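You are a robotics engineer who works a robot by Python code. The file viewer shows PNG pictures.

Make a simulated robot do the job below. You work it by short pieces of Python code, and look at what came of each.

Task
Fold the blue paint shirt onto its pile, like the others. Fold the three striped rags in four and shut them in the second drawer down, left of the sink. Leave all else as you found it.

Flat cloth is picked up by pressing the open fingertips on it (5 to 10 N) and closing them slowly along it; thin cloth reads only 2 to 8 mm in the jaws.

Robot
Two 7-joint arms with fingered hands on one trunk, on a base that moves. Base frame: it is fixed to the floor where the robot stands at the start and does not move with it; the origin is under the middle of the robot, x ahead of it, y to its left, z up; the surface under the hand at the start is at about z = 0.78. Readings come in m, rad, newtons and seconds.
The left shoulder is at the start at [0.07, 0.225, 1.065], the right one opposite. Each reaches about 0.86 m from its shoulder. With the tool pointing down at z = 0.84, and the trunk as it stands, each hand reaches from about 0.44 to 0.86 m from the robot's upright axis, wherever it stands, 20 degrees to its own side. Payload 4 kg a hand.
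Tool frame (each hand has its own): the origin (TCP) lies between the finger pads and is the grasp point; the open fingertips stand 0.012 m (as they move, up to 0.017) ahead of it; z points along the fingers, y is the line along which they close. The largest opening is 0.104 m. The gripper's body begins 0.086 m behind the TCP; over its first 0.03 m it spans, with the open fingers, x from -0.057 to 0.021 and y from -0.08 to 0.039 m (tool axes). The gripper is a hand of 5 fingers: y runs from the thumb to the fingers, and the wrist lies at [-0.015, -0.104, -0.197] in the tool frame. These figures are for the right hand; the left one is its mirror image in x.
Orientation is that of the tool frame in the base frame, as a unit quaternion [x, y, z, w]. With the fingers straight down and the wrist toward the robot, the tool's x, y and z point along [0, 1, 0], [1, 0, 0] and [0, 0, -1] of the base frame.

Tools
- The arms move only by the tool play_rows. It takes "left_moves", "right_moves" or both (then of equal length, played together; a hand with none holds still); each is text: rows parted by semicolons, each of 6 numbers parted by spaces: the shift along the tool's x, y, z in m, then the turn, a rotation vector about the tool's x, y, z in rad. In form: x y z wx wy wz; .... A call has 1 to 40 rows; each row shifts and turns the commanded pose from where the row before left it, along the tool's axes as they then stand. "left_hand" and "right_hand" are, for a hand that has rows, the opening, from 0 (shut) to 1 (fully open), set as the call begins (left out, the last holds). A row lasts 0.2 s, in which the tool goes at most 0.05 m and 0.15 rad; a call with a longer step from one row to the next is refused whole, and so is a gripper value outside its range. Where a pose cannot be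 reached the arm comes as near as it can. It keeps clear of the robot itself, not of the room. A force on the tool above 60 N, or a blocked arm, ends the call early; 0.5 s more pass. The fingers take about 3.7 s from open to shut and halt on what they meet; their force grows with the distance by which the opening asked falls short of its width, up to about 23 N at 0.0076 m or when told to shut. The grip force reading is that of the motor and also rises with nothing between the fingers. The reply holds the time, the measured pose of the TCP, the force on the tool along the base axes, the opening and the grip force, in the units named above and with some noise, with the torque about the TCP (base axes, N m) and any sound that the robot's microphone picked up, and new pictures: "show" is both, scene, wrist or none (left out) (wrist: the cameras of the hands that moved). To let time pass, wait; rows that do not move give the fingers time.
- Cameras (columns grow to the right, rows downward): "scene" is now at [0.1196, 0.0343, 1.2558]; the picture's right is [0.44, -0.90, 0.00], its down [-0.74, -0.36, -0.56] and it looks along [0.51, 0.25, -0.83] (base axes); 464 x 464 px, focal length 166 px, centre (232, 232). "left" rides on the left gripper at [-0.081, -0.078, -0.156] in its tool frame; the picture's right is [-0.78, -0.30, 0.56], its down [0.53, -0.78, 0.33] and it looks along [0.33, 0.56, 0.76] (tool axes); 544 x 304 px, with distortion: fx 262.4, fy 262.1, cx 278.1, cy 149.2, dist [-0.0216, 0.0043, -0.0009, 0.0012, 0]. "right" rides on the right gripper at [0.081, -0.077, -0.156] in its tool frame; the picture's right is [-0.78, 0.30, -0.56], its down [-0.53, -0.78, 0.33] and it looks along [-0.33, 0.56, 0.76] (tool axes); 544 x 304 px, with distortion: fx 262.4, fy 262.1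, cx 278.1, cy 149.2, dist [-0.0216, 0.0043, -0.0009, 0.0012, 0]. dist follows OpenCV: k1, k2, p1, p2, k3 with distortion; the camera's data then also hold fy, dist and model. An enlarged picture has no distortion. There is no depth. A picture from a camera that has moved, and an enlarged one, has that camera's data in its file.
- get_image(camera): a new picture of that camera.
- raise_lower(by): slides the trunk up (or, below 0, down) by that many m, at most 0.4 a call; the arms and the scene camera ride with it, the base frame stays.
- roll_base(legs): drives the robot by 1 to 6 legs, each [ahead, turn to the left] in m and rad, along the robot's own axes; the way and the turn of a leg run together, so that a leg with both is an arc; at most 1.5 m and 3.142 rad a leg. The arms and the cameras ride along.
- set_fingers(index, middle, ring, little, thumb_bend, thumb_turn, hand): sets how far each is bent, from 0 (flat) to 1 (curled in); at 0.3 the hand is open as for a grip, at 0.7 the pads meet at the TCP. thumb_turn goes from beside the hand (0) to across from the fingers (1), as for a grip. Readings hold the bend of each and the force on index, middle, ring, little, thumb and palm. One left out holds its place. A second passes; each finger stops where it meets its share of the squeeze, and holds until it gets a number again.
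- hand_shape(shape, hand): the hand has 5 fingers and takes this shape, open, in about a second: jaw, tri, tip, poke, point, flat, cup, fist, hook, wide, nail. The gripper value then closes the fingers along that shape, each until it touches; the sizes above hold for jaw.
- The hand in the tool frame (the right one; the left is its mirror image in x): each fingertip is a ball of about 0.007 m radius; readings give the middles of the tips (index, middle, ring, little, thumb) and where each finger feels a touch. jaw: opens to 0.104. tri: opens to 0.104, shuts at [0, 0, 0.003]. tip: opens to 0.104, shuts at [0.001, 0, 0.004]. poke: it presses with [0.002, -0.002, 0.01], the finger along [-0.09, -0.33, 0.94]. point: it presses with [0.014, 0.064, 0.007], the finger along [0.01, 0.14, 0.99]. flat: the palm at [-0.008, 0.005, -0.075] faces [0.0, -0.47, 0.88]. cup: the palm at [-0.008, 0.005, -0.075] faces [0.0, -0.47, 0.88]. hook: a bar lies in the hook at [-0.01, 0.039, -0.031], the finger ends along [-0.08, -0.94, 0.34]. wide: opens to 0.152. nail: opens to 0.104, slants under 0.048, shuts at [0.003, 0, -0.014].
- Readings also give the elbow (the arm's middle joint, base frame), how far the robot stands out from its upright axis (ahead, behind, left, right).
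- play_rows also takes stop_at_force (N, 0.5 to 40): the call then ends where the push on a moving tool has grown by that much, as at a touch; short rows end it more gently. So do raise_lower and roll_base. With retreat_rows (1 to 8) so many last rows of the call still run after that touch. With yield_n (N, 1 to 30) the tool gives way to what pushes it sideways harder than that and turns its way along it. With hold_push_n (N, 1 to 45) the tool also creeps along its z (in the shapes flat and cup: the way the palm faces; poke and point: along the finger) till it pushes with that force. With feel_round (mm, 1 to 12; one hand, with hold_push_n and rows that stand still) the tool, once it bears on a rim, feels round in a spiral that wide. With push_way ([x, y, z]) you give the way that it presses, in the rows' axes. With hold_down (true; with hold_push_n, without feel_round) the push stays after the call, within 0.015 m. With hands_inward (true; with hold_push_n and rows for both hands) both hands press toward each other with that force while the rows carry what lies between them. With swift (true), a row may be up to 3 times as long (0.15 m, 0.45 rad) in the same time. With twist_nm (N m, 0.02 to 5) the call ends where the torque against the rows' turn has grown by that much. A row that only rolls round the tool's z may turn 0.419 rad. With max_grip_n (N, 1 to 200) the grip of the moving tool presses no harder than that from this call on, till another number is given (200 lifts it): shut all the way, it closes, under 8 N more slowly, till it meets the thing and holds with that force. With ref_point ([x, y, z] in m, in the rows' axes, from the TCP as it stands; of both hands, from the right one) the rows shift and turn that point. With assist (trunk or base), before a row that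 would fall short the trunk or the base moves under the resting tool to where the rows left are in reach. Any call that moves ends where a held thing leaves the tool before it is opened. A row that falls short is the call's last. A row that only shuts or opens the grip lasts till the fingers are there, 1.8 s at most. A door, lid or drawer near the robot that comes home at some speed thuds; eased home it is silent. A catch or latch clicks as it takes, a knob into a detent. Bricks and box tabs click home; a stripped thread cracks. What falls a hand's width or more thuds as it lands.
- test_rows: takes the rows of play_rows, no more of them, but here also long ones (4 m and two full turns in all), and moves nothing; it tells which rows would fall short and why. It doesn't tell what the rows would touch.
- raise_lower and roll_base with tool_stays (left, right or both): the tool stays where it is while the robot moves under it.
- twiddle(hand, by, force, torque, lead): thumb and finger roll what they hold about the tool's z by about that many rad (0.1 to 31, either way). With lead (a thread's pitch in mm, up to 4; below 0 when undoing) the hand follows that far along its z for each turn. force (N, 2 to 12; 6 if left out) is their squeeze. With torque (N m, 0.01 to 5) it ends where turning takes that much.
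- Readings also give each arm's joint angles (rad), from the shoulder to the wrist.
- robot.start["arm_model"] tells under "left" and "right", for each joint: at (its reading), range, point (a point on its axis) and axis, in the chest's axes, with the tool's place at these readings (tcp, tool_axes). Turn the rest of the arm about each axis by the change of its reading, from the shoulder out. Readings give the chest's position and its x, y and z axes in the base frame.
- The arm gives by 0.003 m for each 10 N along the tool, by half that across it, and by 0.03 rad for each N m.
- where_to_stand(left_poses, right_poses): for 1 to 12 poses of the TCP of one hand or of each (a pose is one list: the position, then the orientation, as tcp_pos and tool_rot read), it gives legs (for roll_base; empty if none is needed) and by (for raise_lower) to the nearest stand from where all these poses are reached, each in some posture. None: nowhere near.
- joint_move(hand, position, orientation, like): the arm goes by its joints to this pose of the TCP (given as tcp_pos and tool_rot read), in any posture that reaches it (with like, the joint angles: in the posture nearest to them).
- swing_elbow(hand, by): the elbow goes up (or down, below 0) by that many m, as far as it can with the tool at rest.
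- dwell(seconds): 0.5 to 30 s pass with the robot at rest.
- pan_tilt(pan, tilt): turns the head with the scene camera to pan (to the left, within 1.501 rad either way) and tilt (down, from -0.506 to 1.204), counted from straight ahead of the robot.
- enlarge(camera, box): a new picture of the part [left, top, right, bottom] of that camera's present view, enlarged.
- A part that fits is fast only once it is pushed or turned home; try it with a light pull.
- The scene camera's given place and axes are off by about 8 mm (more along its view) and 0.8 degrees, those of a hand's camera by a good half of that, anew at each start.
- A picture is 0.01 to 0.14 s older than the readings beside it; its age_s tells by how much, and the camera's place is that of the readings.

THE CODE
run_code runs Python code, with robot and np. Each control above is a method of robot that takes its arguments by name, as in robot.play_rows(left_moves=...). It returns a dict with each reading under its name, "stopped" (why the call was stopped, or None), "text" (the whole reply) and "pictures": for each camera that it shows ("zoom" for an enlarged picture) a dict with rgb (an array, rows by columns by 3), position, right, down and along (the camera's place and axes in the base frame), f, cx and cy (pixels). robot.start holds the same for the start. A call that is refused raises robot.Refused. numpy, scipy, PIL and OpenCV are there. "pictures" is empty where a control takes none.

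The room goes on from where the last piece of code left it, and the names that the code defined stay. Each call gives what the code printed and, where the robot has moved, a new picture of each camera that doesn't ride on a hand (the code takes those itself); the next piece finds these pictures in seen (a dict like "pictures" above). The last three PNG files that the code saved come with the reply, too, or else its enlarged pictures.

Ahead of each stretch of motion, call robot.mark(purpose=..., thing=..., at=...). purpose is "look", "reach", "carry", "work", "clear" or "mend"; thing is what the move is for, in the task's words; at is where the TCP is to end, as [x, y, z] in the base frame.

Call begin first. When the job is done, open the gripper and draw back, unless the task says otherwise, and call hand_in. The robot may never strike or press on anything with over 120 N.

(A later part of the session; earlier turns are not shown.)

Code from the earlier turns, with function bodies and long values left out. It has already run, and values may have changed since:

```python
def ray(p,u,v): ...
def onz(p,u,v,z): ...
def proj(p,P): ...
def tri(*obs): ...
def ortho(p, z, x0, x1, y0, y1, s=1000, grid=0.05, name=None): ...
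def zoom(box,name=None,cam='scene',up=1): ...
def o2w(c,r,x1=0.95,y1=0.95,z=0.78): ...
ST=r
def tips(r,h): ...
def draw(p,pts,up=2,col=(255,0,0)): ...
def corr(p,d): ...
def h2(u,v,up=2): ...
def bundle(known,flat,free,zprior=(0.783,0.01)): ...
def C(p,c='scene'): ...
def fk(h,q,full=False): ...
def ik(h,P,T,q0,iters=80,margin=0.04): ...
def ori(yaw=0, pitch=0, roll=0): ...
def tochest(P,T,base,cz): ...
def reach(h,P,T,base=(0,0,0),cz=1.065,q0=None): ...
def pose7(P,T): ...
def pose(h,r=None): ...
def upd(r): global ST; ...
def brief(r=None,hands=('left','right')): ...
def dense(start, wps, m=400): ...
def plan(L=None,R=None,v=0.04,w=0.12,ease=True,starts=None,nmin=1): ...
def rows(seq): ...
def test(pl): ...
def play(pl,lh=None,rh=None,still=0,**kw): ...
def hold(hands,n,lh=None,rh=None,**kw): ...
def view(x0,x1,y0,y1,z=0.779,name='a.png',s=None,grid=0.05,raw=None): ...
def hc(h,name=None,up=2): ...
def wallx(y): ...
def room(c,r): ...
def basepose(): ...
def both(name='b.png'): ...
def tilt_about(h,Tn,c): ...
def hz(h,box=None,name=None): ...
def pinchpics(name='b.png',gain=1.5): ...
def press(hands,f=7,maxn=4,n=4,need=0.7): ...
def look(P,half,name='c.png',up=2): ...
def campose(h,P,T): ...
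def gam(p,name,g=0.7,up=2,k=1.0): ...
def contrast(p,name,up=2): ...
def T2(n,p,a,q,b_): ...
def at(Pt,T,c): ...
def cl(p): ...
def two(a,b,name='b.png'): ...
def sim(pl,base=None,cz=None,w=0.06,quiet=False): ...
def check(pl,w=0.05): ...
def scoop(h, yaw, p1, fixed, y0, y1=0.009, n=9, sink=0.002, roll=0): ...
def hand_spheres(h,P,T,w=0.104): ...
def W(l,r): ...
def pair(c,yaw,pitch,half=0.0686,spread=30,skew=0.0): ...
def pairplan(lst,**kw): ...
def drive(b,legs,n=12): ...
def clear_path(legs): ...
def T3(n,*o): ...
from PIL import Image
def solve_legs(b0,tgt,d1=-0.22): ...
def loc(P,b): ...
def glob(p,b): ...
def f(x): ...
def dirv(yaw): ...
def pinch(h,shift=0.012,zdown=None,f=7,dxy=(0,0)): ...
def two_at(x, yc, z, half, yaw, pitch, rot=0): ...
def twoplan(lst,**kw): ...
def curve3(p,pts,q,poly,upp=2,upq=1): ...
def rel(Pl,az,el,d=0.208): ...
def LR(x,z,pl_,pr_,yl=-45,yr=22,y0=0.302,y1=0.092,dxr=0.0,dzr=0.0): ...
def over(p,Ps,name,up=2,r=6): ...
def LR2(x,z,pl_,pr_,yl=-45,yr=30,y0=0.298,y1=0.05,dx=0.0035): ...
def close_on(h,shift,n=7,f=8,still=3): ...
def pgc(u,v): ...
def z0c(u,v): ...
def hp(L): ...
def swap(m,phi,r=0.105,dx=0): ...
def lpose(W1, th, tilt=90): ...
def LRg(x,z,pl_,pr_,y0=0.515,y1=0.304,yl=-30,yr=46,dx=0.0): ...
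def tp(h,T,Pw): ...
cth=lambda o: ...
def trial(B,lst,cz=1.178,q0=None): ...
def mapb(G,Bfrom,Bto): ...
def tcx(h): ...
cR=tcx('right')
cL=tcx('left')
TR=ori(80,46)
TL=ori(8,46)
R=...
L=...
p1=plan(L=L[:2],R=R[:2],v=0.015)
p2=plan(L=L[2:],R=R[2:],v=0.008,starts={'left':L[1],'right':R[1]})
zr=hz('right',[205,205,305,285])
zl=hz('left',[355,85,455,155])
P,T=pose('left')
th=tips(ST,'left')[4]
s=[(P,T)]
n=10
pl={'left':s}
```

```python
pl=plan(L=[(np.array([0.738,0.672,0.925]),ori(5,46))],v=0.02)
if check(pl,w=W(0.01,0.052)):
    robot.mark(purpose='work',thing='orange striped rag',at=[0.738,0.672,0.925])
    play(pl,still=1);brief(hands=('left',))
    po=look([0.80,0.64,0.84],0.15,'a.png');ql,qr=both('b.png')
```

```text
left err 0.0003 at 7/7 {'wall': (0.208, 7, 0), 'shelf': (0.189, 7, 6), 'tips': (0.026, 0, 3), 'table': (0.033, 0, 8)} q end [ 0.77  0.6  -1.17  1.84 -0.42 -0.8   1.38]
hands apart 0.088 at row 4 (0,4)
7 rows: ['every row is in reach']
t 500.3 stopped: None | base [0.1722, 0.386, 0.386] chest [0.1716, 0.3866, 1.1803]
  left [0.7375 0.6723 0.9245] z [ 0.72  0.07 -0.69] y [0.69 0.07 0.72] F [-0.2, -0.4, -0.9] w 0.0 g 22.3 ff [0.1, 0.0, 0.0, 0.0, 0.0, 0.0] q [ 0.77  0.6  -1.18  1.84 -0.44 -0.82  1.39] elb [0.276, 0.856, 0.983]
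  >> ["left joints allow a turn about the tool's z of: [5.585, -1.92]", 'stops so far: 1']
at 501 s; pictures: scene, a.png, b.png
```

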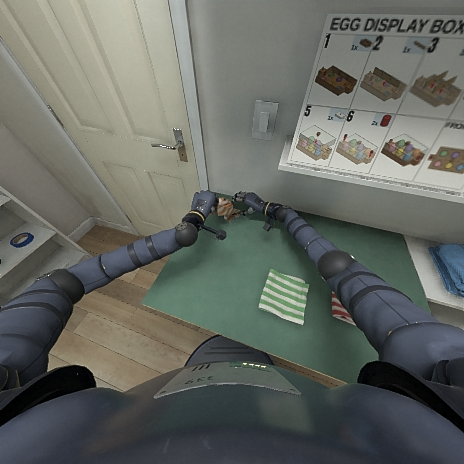

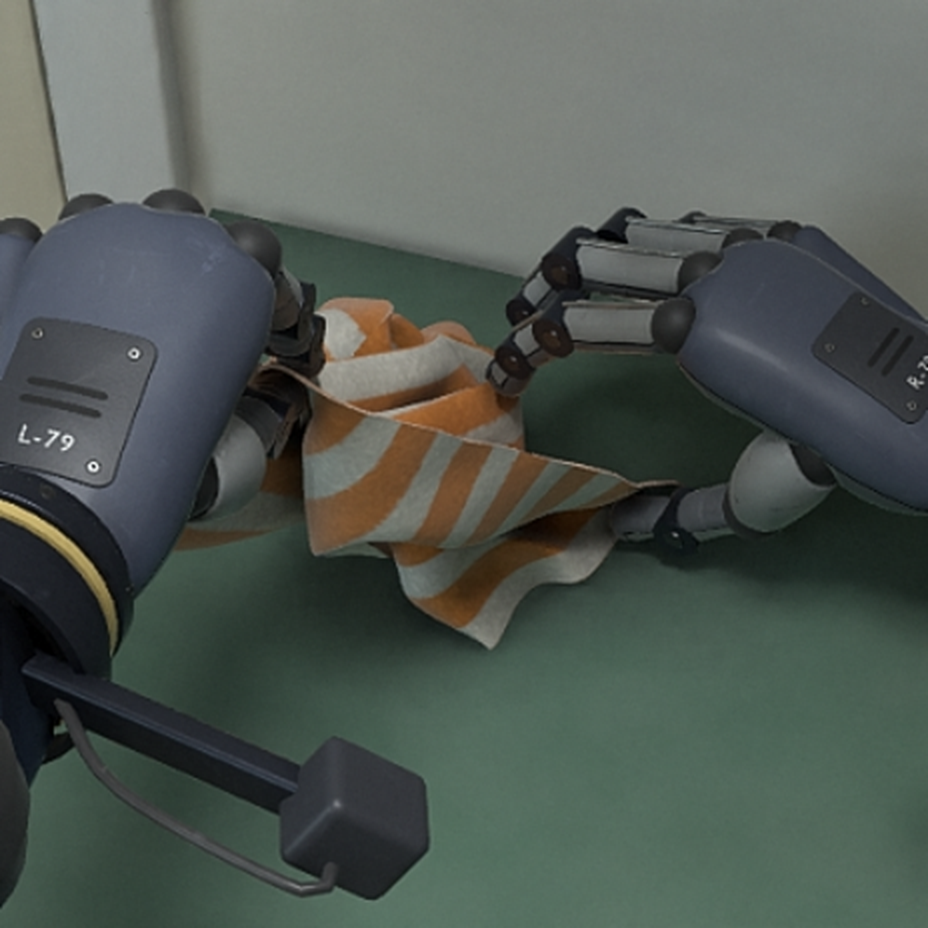

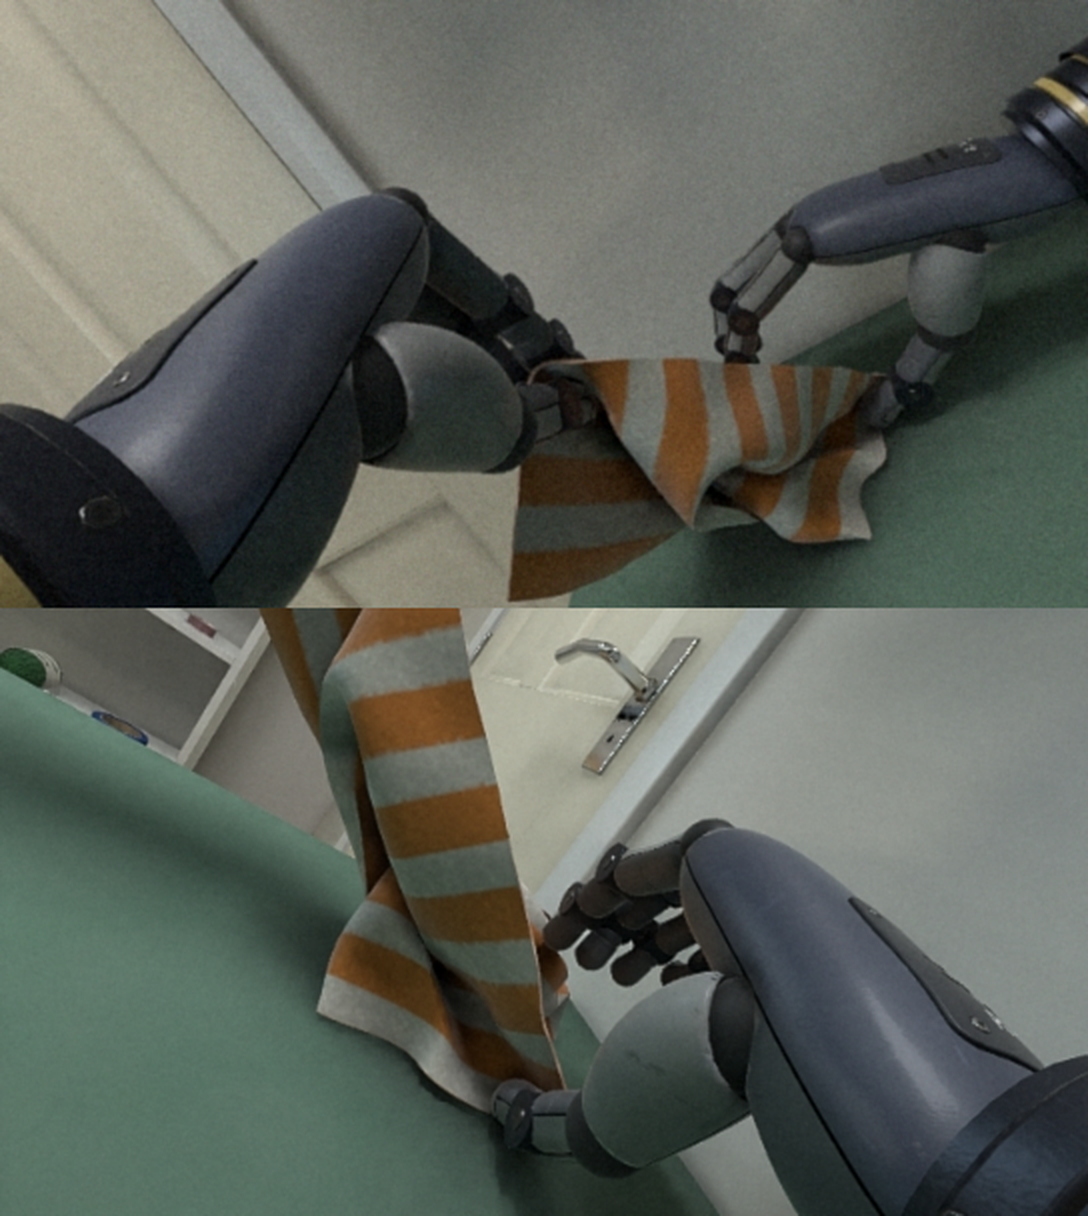

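```python
zr=hz('right',[225,175,325,265]);zl=hz('left',[375,160,475,230])
Image.fromarray(np.vstack([zr['rgb'],zl['rgb']])).resize((1088,1228),Image.LANCZOS).save('b.png')
pz=look([0.85,0.595,0.80],0.04,'a.png')
```

```text
at 501 s; pictures: b.png, a.png
```

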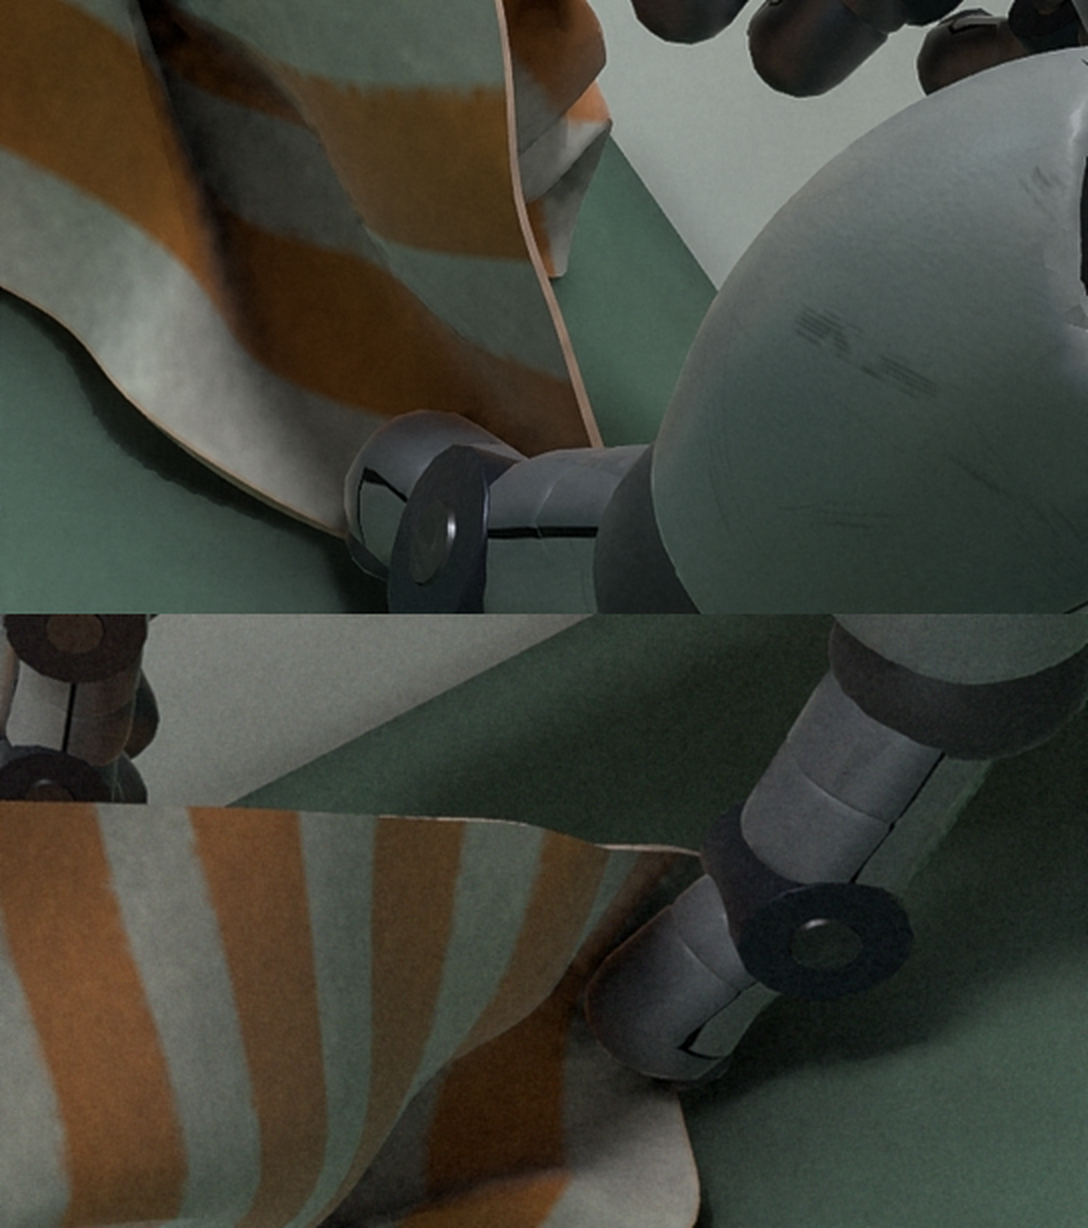

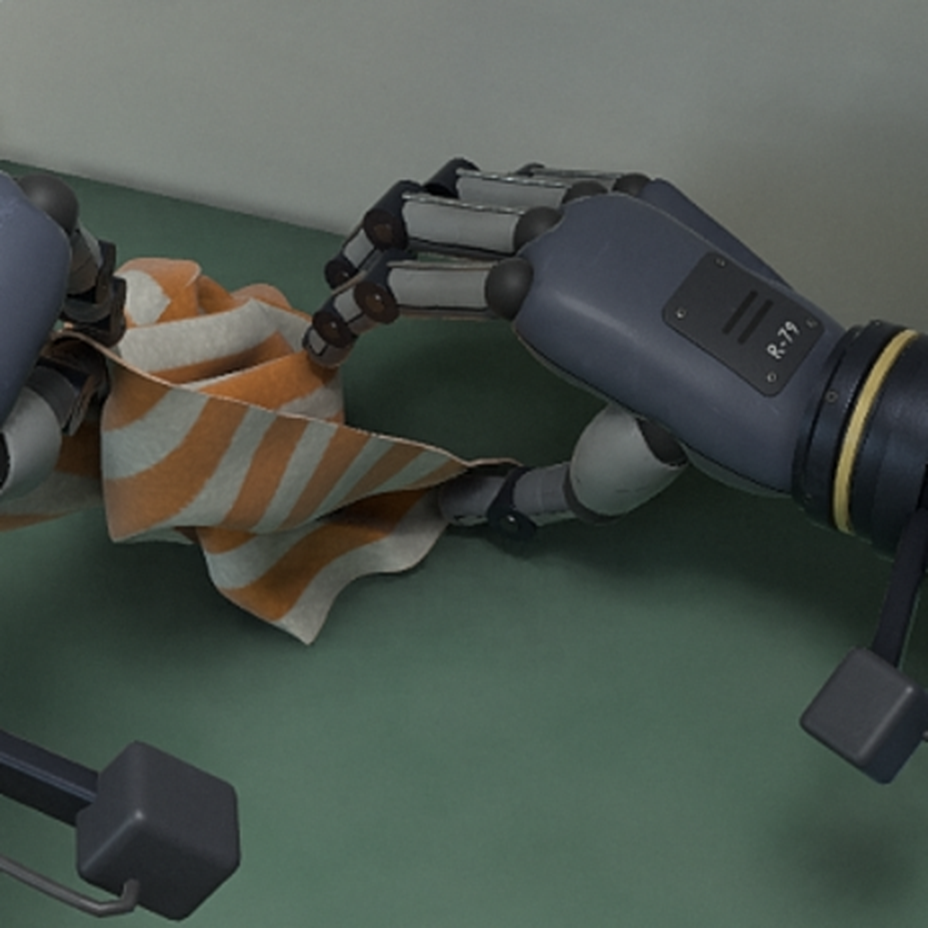

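```python
e19=T2('19/18',zr,(572,382),zl,(643,237));e18=T2('18/17',zr,(532,260),zl,(610,234));e17=T2('17/16',zr,(508,87),zl,(545,213))
print('scene',proj(pz,[e19,e18,e17])*2)
print('17/16 inward');curve3(zl,[(535,270),(520,320),(490,385)],zr,[(508,87),(400,90),(310,80),(250,50)],2,2)
print('18/17 inward');curve3(zl,[(595,280),(570,335)],zr,[(532,260),(450,255),(380,240)],2,2)
print('20/19');curve3(zl,[(565,430),(562,500),(565,555)],zr,[(385,413),(310,395),(250,355),(200,285)],2,2)
print('19/18 inner');curve3(zl,[(440,480),(430,560)],zr,[(570,382),(480,345),(390,270),(300,240),(210,205)],2,2)
print(tips(ST,'right'))
```

```text
19/18 [0.8467 0.5917 0.8137] 0.0018
18/17 [0.8361 0.5939 0.822 ] 0.0019
17/16 [0.825  0.5974 0.834 ] 0.0018
scene [[481.3265 450.5953]
 [464.7481 452.497 ]
 [443.3707 445.4123]]
17/16 inward
(535, 270) [0.8252 0.6013 0.8304] 0.0 [491.  87.]
(520, 320) [0.8237 0.6053 0.8268] 0.0 [444.  89.]
(490, 385) [0.8223 0.6115 0.822 ] 0.0 [386.  88.]
18/17 inward
(595, 280) [0.8381 0.5979 0.8186] 0.0 [532. 260.]
(570, 335) [0.837  0.6032 0.8143] 0.0 [479. 257.]
20/19
(565, 430) [0.8464 0.6105 0.7937] 0.003 [385. 413.]
(562, 500) [0.8478 0.6156 0.788 ] 0.0 [377. 411.]
(565, 555) [0.8419 0.6182 0.7853] 0.0 [314. 396.]
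19/18 inner
(440, 480) [0.8454 0.6255 0.7983] 0.0 [395. 274.]
(430, 560) [0.8366 0.6303 0.795 ] 0.0 [305. 242.]
[[0.8477 0.6442 0.8404]
 [0.8645 0.6409 0.8405]
 [0.88   0.6362 0.8441]
 [0.8942 0.6254 0.8538]
 [0.8452 0.5963 0.7926]]
at 501 s; pictures: none, as the robot has not moved
```

```python
P,T=pose('right');th=tips(ST,'right')[4];s=[(P,T)];n=10;tg=np.array([0.8425,0.6025,0.8005])
for k in range(1,n+1):
    a=k/n;u=min(1,a*2.0);u=3*u*u-2*u**3;yo=-0.034+0.025*min(1,k/9);Tn=ori(80-12*u,46-4*u)
    s.append((th+(tg-th)*u-Tn@np.array([0,yo,0.0035]),Tn))
pl={'right':s}
if check(pl,w=W(0.01,0.02)):
    robot.mark(purpose='reach',thing='orange striped rag',at=[float(x) for x in s[-1][0]])
    play(pl,rh=0,still=1);brief(hands=('right',))
    zr=hz('right',[215,145,315,235]);zl=hz('left',[365,150,465,220])
    Image.fromarray(np.vstack([zr['rgb'],zl['rgb']])).resize((1088,1228),Image.LANCZOS).save('b.png')
    pz=look([0.82,0.62,0.82],0.04,'a.png')
```

```text
right err 0.0003 at 1/10 {'wall': (0.067, 0, 5), 'shelf': (0.139, 0, 15), 'tips': (0.005, 10, 3), 'table': (0.02, 10, 8)} q end [ 0.75  0.36 -0.9   0.99  2.31 -0.35 -1.6 ]
hands apart 0.097 at row 5 (0,6)
10 rows: ['every row is in reach']
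t 503.4 stopped: None | base [0.1722, 0.386, 0.386] chest [0.1716, 0.3867, 1.1796]
  right [0.8442 0.6066 0.8086] z [ 0.25  0.62 -0.74] y [0.28 0.69 0.67] F [2.1, 0.2, 2.1] w 0.0 g 23.0 ff [0.1, 0.0, 0.0, 0.0, 0.1, 0.0] q [ 0.75  0.36 -0.91  1.    2.34 -0.34 -1.61] elb [0.566, 0.193, 0.959]
  >> ["right joints allow a turn about the tool's z of: [0.873, -0.873]", 'stops so far: 1']
at 504 s; pictures: scene, b.png, a.png
```

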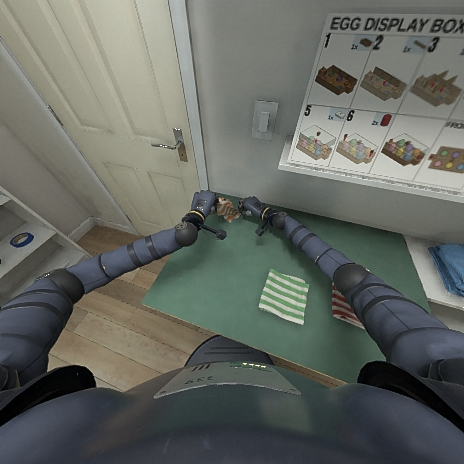

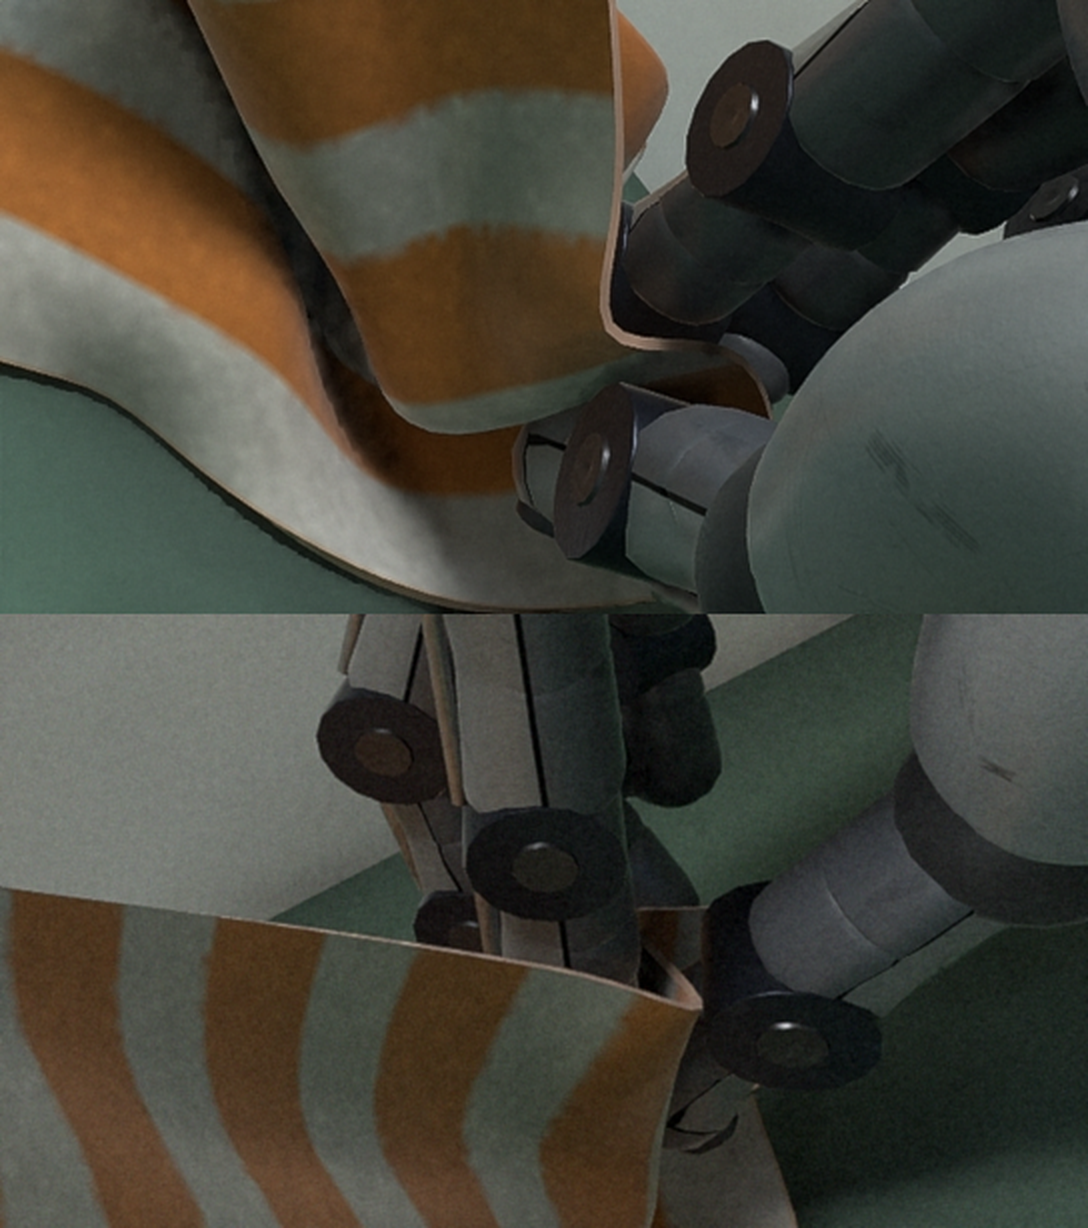

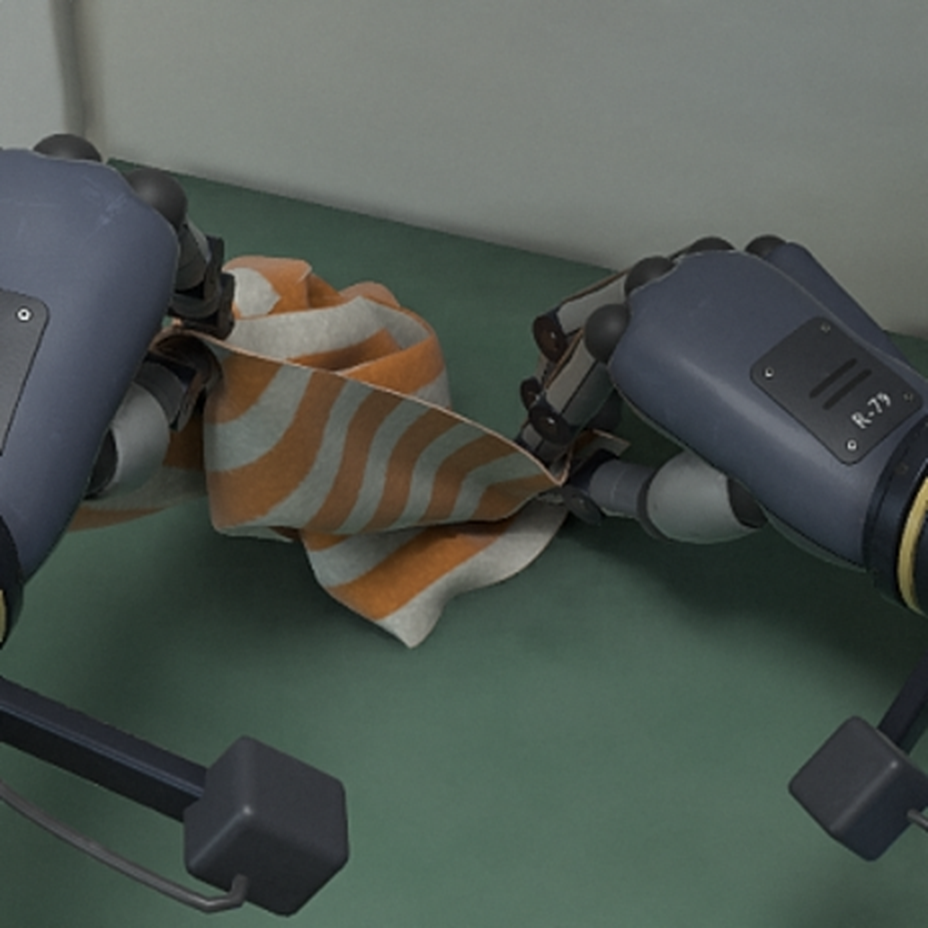

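```python
L=[(np.array([0.715,0.682,0.905]),ori(3,46)),(np.array([0.66,0.688,0.85]),ori(0,46)),(np.array([0.668,0.688,0.833]),ori(0,46))]
R=[(np.array([0.795,0.555,0.865]),ori(60,44)),(np.array([0.675,0.503,0.85]),ori(45,46)),(np.array([0.680,0.503,0.833]),ori(45,46))]
pl=plan(L=L,R=R,v=0.025)
print([round(float(np.linalg.norm(a[0]-b[0])),3) for a,b in zip(pl['left'],pl['right'])])
if check(pl,w=W(0.01,0.01)):
    robot.mark(purpose='work',thing='orange striped rag',at=[0.674,0.596,0.833])
    play(pl,still=1);brief()
    po=look([0.73,0.62,0.81],0.18,'a.png');ql,qr=both('b.png')
```

```text
[0.171, 0.166, 0.157, 0.153, 0.153, 0.158, 0.162, 0.167, 0.172, 0.178, 0.185, 0.185, 0.185]
left err 0.0003 at 2/12 {'wall': (0.208, 0, 0), 'shelf': (0.189, 0, 6), 'tips': (0.032, 12, 3), 'table': (0.038, 12, 8)} q end [ 0.49  0.73 -1.13  1.83 -0.82 -0.59  1.67]
right err 0.0003 at 1/12 {'wall': (0.076, 0, 5), 'shelf': (0.13, 5, 7), 'tips': (0.008, 0, 3), 'table': (0.019, 0, 8)} q end [ 0.52  0.81 -1.31  1.98  2.24  0.76 -1.4 ]
hands apart 0.100 at row 2 (0,4)
12 rows: ['every row is in reach']
t 506.6 stopped: None | base [0.1722, 0.386, 0.386] chest [0.1715, 0.3867, 1.1802]
  left [0.668  0.6881 0.8324] z [ 0.72 -0.01 -0.69] y [ 0.69 -0.    0.72] F [-1.4, -2.4, 0.9] w 0.0 g 23.1 ff [0.0, 0.0, 0.0, 0.1, 0.0, 0.0] q [ 0.48  0.73 -1.12  1.82 -0.84 -0.57  1.68] elb [0.192, 0.861, 0.956]
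  right [0.6796 0.5035 0.8338] z [ 0.51  0.51 -0.7 ] y [0.49 0.49 0.72] F [2.9, 0.1, 0.2] w 0.0 g 23.4 ff [0.0, 0.0, 0.0, 0.0, 0.0, 0.0] q [ 0.52  0.81 -1.32  1.99  2.25  0.76 -1.4 ] elb [0.52, 0.041, 0.973]
  >> ["left joints allow a turn about the tool's z of: [5.061, -2.269]", "right joints allow a turn about the tool's z of: [2.443, -5.236]", 'stops so far: 1']
at 507 s; pictures: scene, a.png, b.png
```

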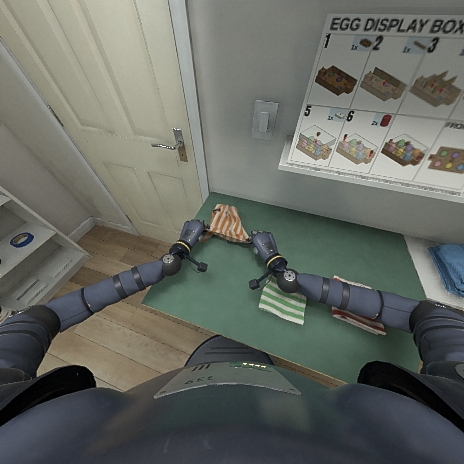

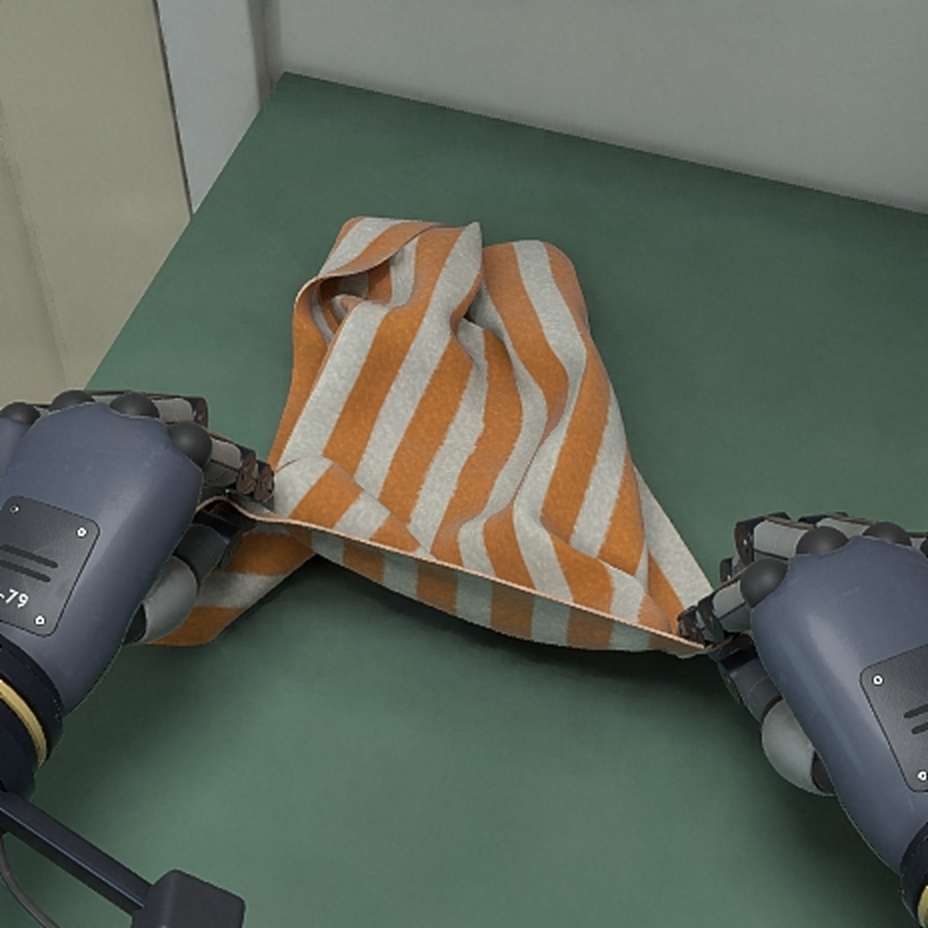

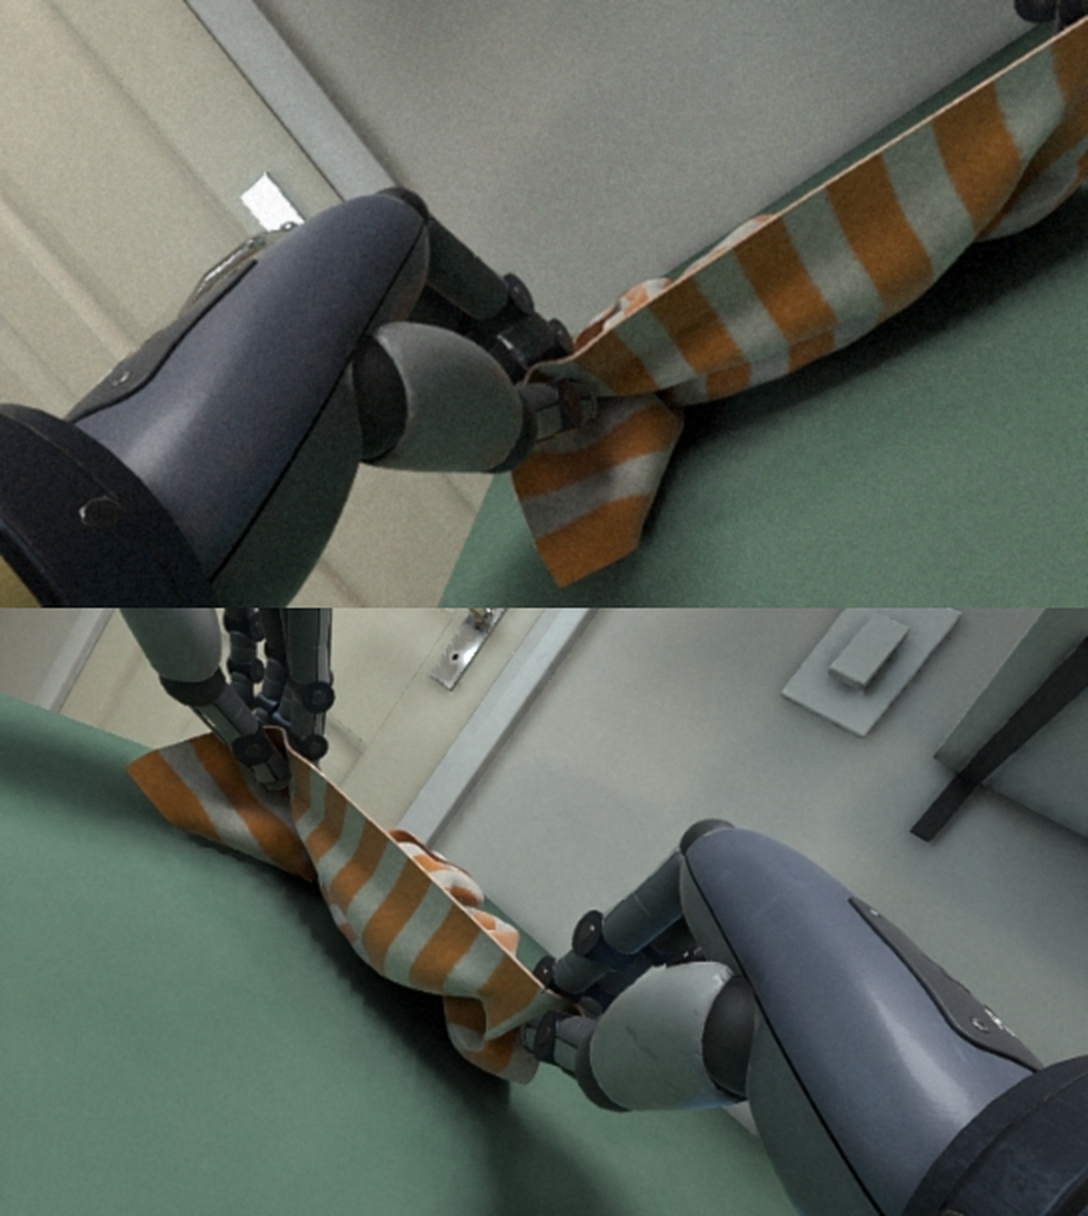

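```python
P,T=pose('left');s=[(P,T)]
P1=P+T@np.array([0,0.005,0.002])
for k in (1,2): s.append((P+(P1-P)*k/2,T))
for k in range(1,6): s.append((P1+np.array([0.002,0.026,-0.003])*k/5,T))
pl={'left':s}
robot.mark(purpose='work',thing='orange striped rag',at=[0.675,0.735,0.828])
play(pl,lh=0.14,still=1);brief(hands=('left',))
po=look([0.68,0.68,0.81],0.10,'a.png');ql,qr=both('b.png')
```

```text
t 508.3 stopped: None | base [0.1722, 0.386, 0.386] chest [0.1714, 0.3868, 1.1802]
  left [0.6744 0.7142 0.8323] z [ 0.72 -0.01 -0.69] y [ 0.69 -0.    0.72] F [1.1, -2.9, 0.7] w 0.0144 g 0.0 ff [0.0, 0.0, 0.1, 0.0, 0.1, 0.0] q [ 0.48  0.76 -1.08  1.78 -0.86 -0.5   1.72] elb [0.189, 0.866, 0.961]
  >> ["left joints allow a turn about the tool's z of: [5.061, -2.443]", 'stops so far: 1']
at 509 s; pictures: scene, a.png, b.png
```

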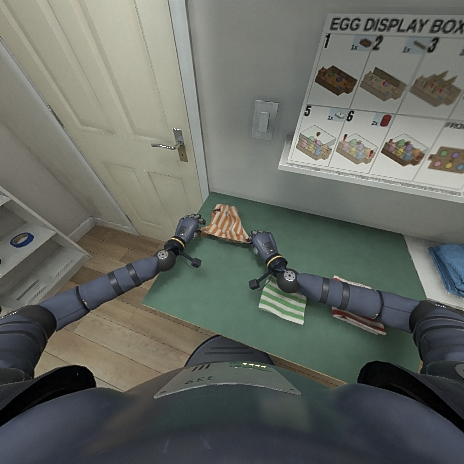

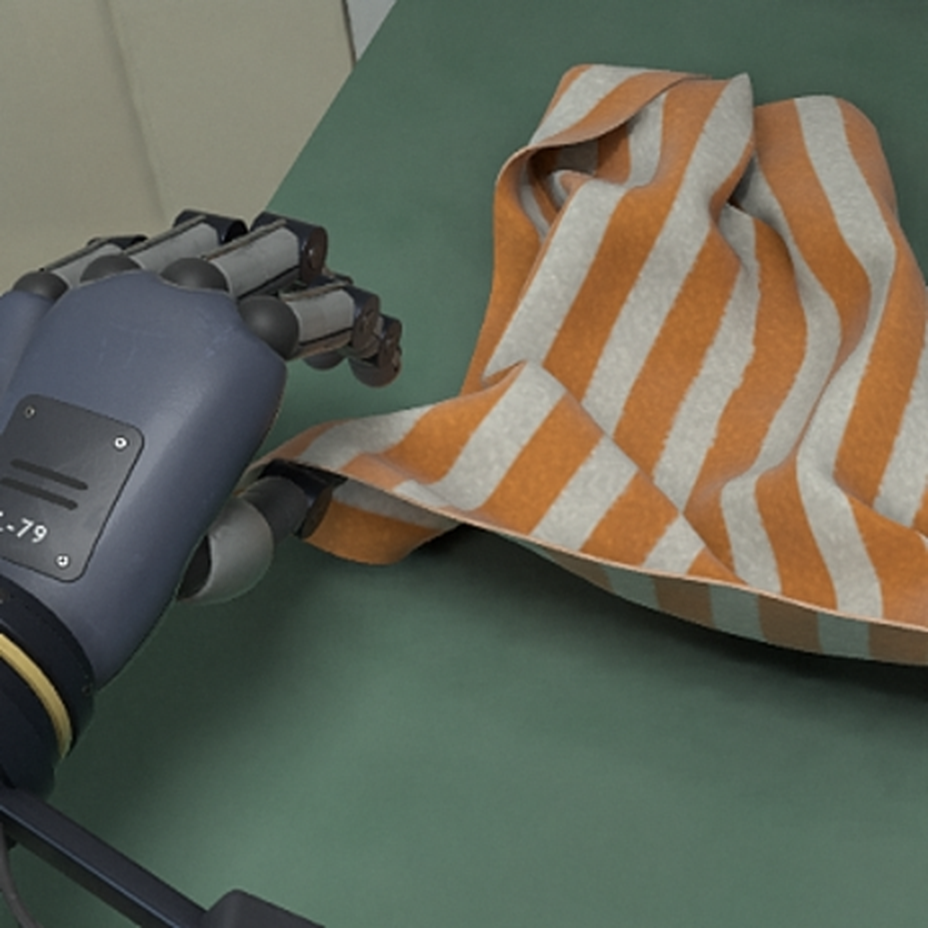

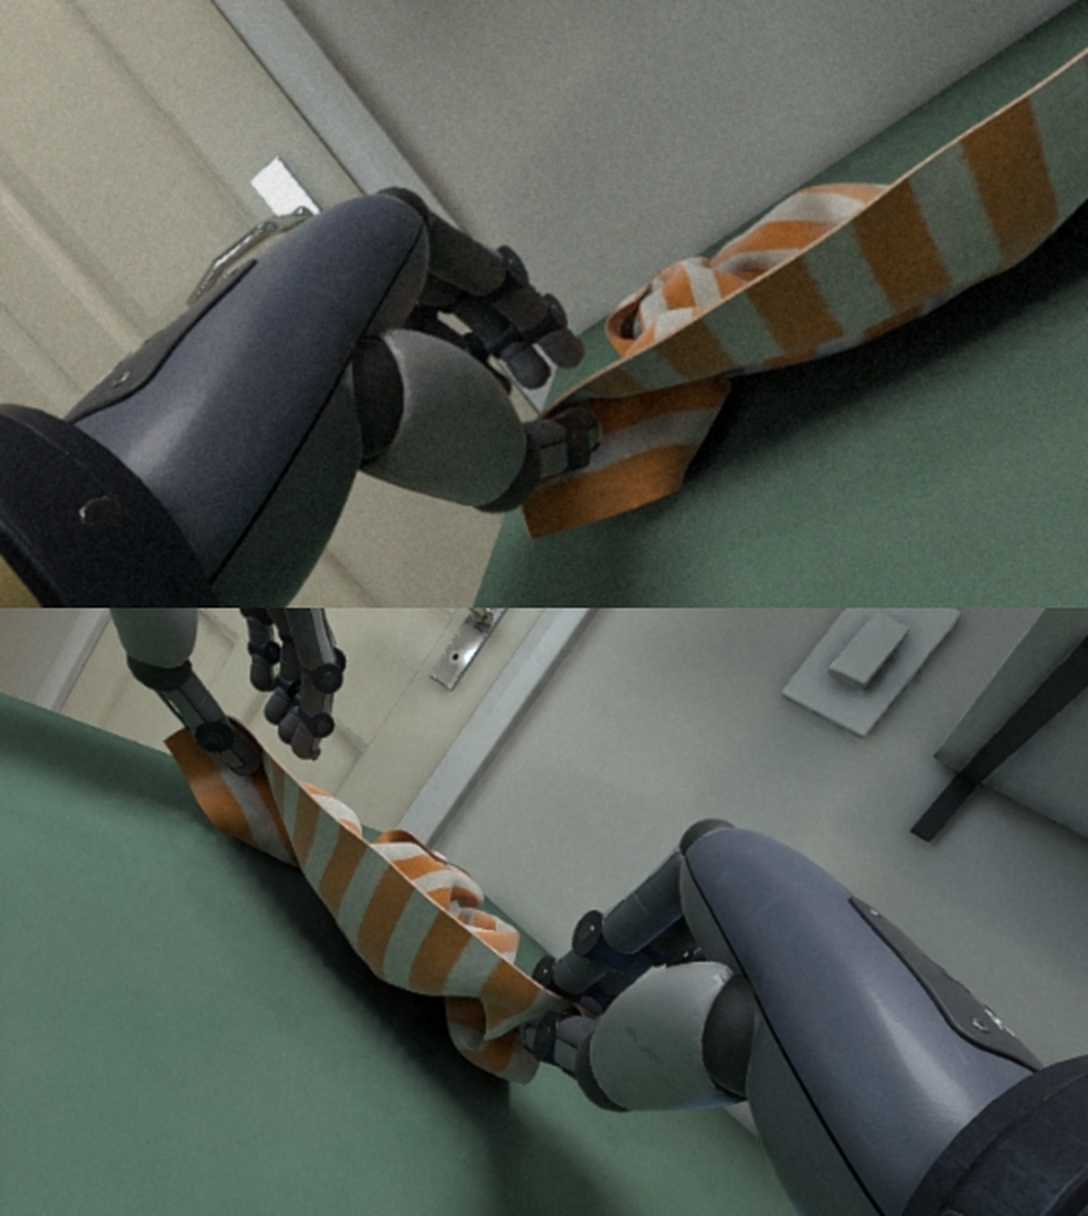

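```python
P,T=pose('left');s=[(P+np.array([0.002,0.019,-0.001])*k/4,T) for k in range(5)]
play({'left':s},still=1);brief(hands=('left',));print(tips(ST,'left')[[0,1,4]])
po=look([0.68,0.70,0.81],0.07,'a.png');zl=hz('left',[225,160,345,270]);zr=hz('right',[60,20,200,120])
Image.fromarray(np.vstack([zl['rgb'],zr['rgb']])).resize((1088,1228),Image.LANCZOS).save('b.png')
```

```text
t 509.8 stopped: None | base [0.1722, 0.386, 0.386] chest [0.1715, 0.3868, 1.1801]
  left [0.6767 0.7334 0.8308] z [ 0.72 -0.01 -0.69] y [ 0.69 -0.    0.72] F [0.2, -1.7, 0.3] w 0.0144 g 0.1 ff [0.0, 0.0, 0.1, 0.0, 0.0, 0.0] q [ 0.49  0.78 -1.06  1.74 -0.9  -0.46  1.79] elb [0.186, 0.872, 0.967]
  >> ["left joints allow a turn about the tool's z of: [5.061, -2.793]", 'stops so far: 1']
[[0.6903 0.7268 0.8387]
 [0.6889 0.7442 0.838 ]
 [0.6675 0.7337 0.8177]]
at 510 s; pictures: scene, a.png, b.png
```

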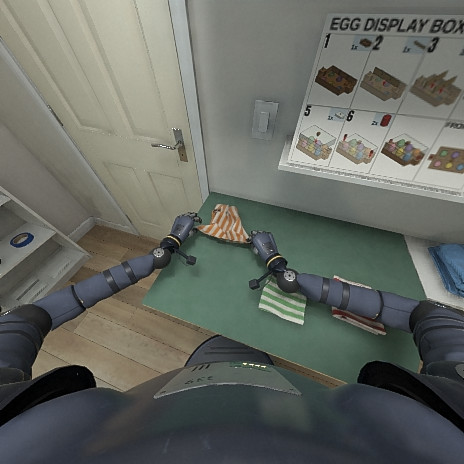

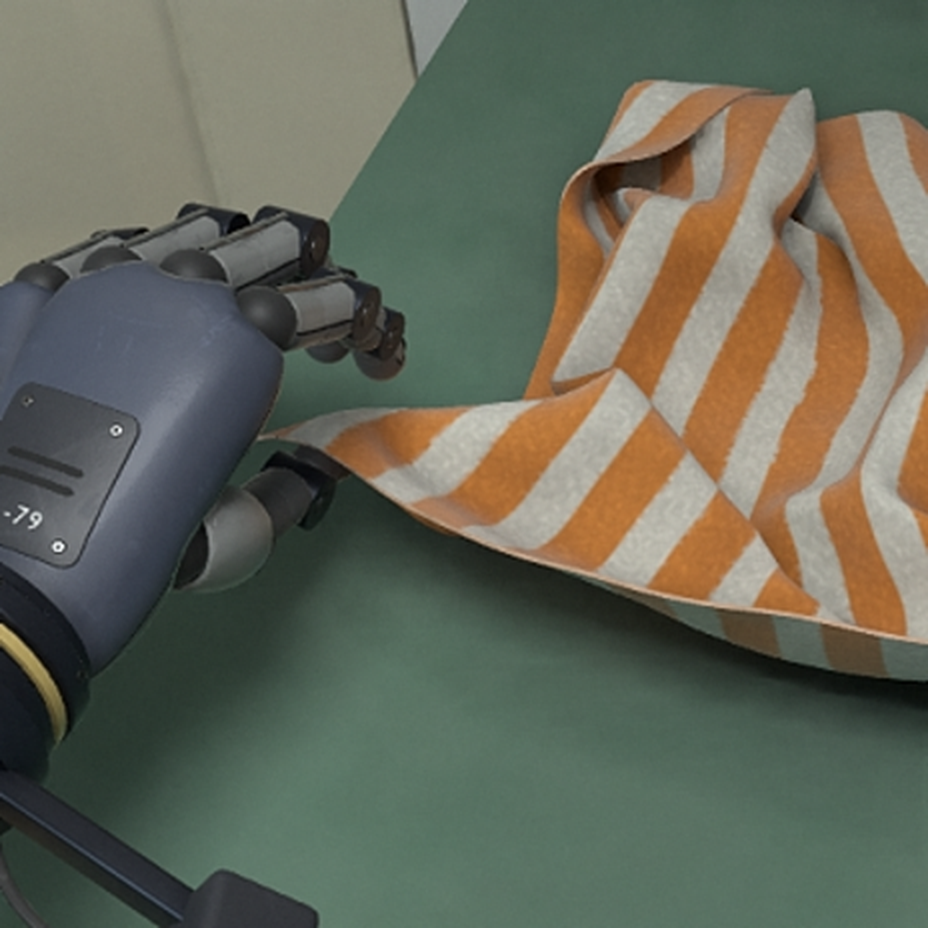

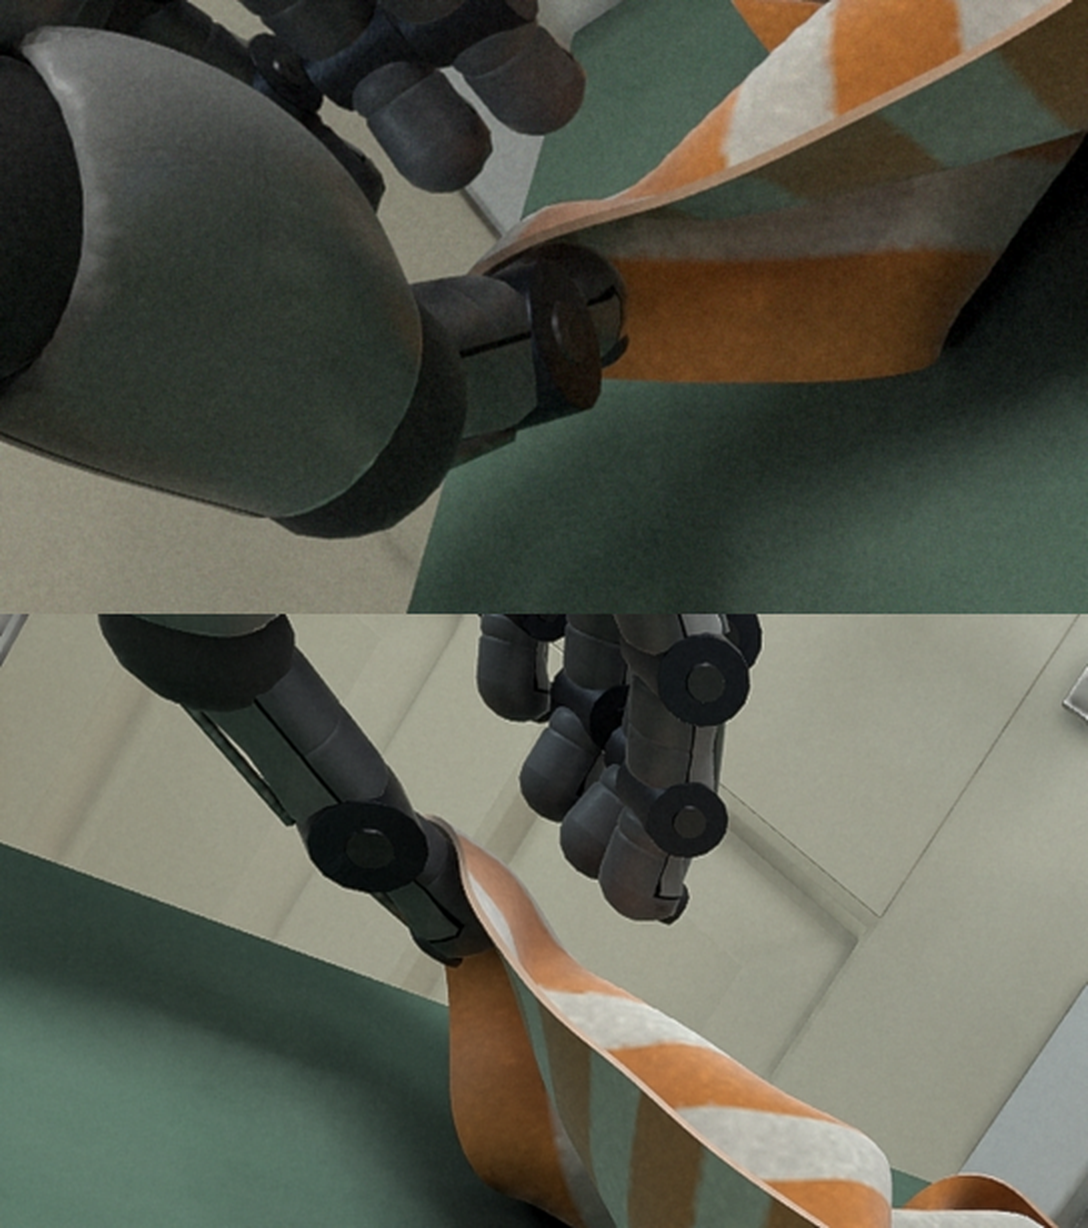

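```python
e=curve3(po,[(283,437),(325,452),(360,478)],zr,[(425,200),(452,215),(463,265),(490,320),(540,376),(610,440)],2,2)
P,T=pose('left');print([(T.T@(x-P)).round(4) for x in e], T.T@(tips(ST,'left')[4]-P))
```

```text
(283, 437) [0.6602 0.7432 0.8282] 0.0004 [425. 200.]
(325, 452) [0.6574 0.7285 0.8311] 0.0 [450. 214.]
(360, 478) [0.6529 0.7154 0.831 ] 0.0 [457. 236.]
[array([ 0.0097, -0.0134, -0.0102]), array([-0.005 , -0.0131, -0.0141]), array([-0.0182, -0.0162, -0.0172])] [ 0.0003 -0.0158  0.0024]
at 510 s; pictures: none, as the robot has not moved
```

```python
P,T=pose('left');th=tips(ST,'left')[4];s=[(P,T)];n=4
for k in range(1,n+1):
    a=k/n;Tn=ori(0,46-6*a);s.append((th+T[:,2]*0.003*a+np.array([0,-0.002,0])*a-Tn@np.array([0,-0.0158+0.007*a,0.003]),Tn))
robot.mark(purpose='reach',thing='orange striped rag',at=[float(x) for x in s[-1][0]])
play({'left':s},lh=0,still=2);brief()
zl=hz('left',[225,150,345,260]);zr=hz('right',[60,20,200,120])
Image.fromarray(np.vstack([zl['rgb'],zr['rgb']])).resize((1088,1228),Image.LANCZOS).save('b.png')
print(np.linalg.norm(pose('left')[0]-pose('right')[0]))
```

```text
t 511.5 stopped: None | base [0.1722, 0.386, 0.386] chest [0.1715, 0.3866, 1.1801]
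  left [0.6745 0.7312 0.8236] z [ 0.64  0.   -0.77] y [0.77 0.   0.64] F [-1.1, -1.9, 1.3] w 0.0 g 22.8 ff [0.0, 0.0, 0.1, 0.0, 0.0, 0.0] q [ 0.61  0.81 -1.19  1.78 -0.6  -0.52  1.6 ] elb [0.202, 0.885, 0.987]
  right [0.6796 0.5034 0.8336] z [ 0.51  0.51 -0.7 ] y [0.49 0.49 0.72] F [3.0, -0.2, 0.2] w 0.0 g 23.2 ff [0.0, 0.0, 0.1, 0.1, 0.1, 0.0] q [ 0.52  0.81 -1.32  1.99  2.25  0.76 -1.4 ] elb [0.52, 0.041, 0.973]
  >> ["left joints allow a turn about the tool's z of: [5.236, -3.142]", 'stops so far: 1']
0.22807641263401177
at 511 s; pictures: scene, b.png
```

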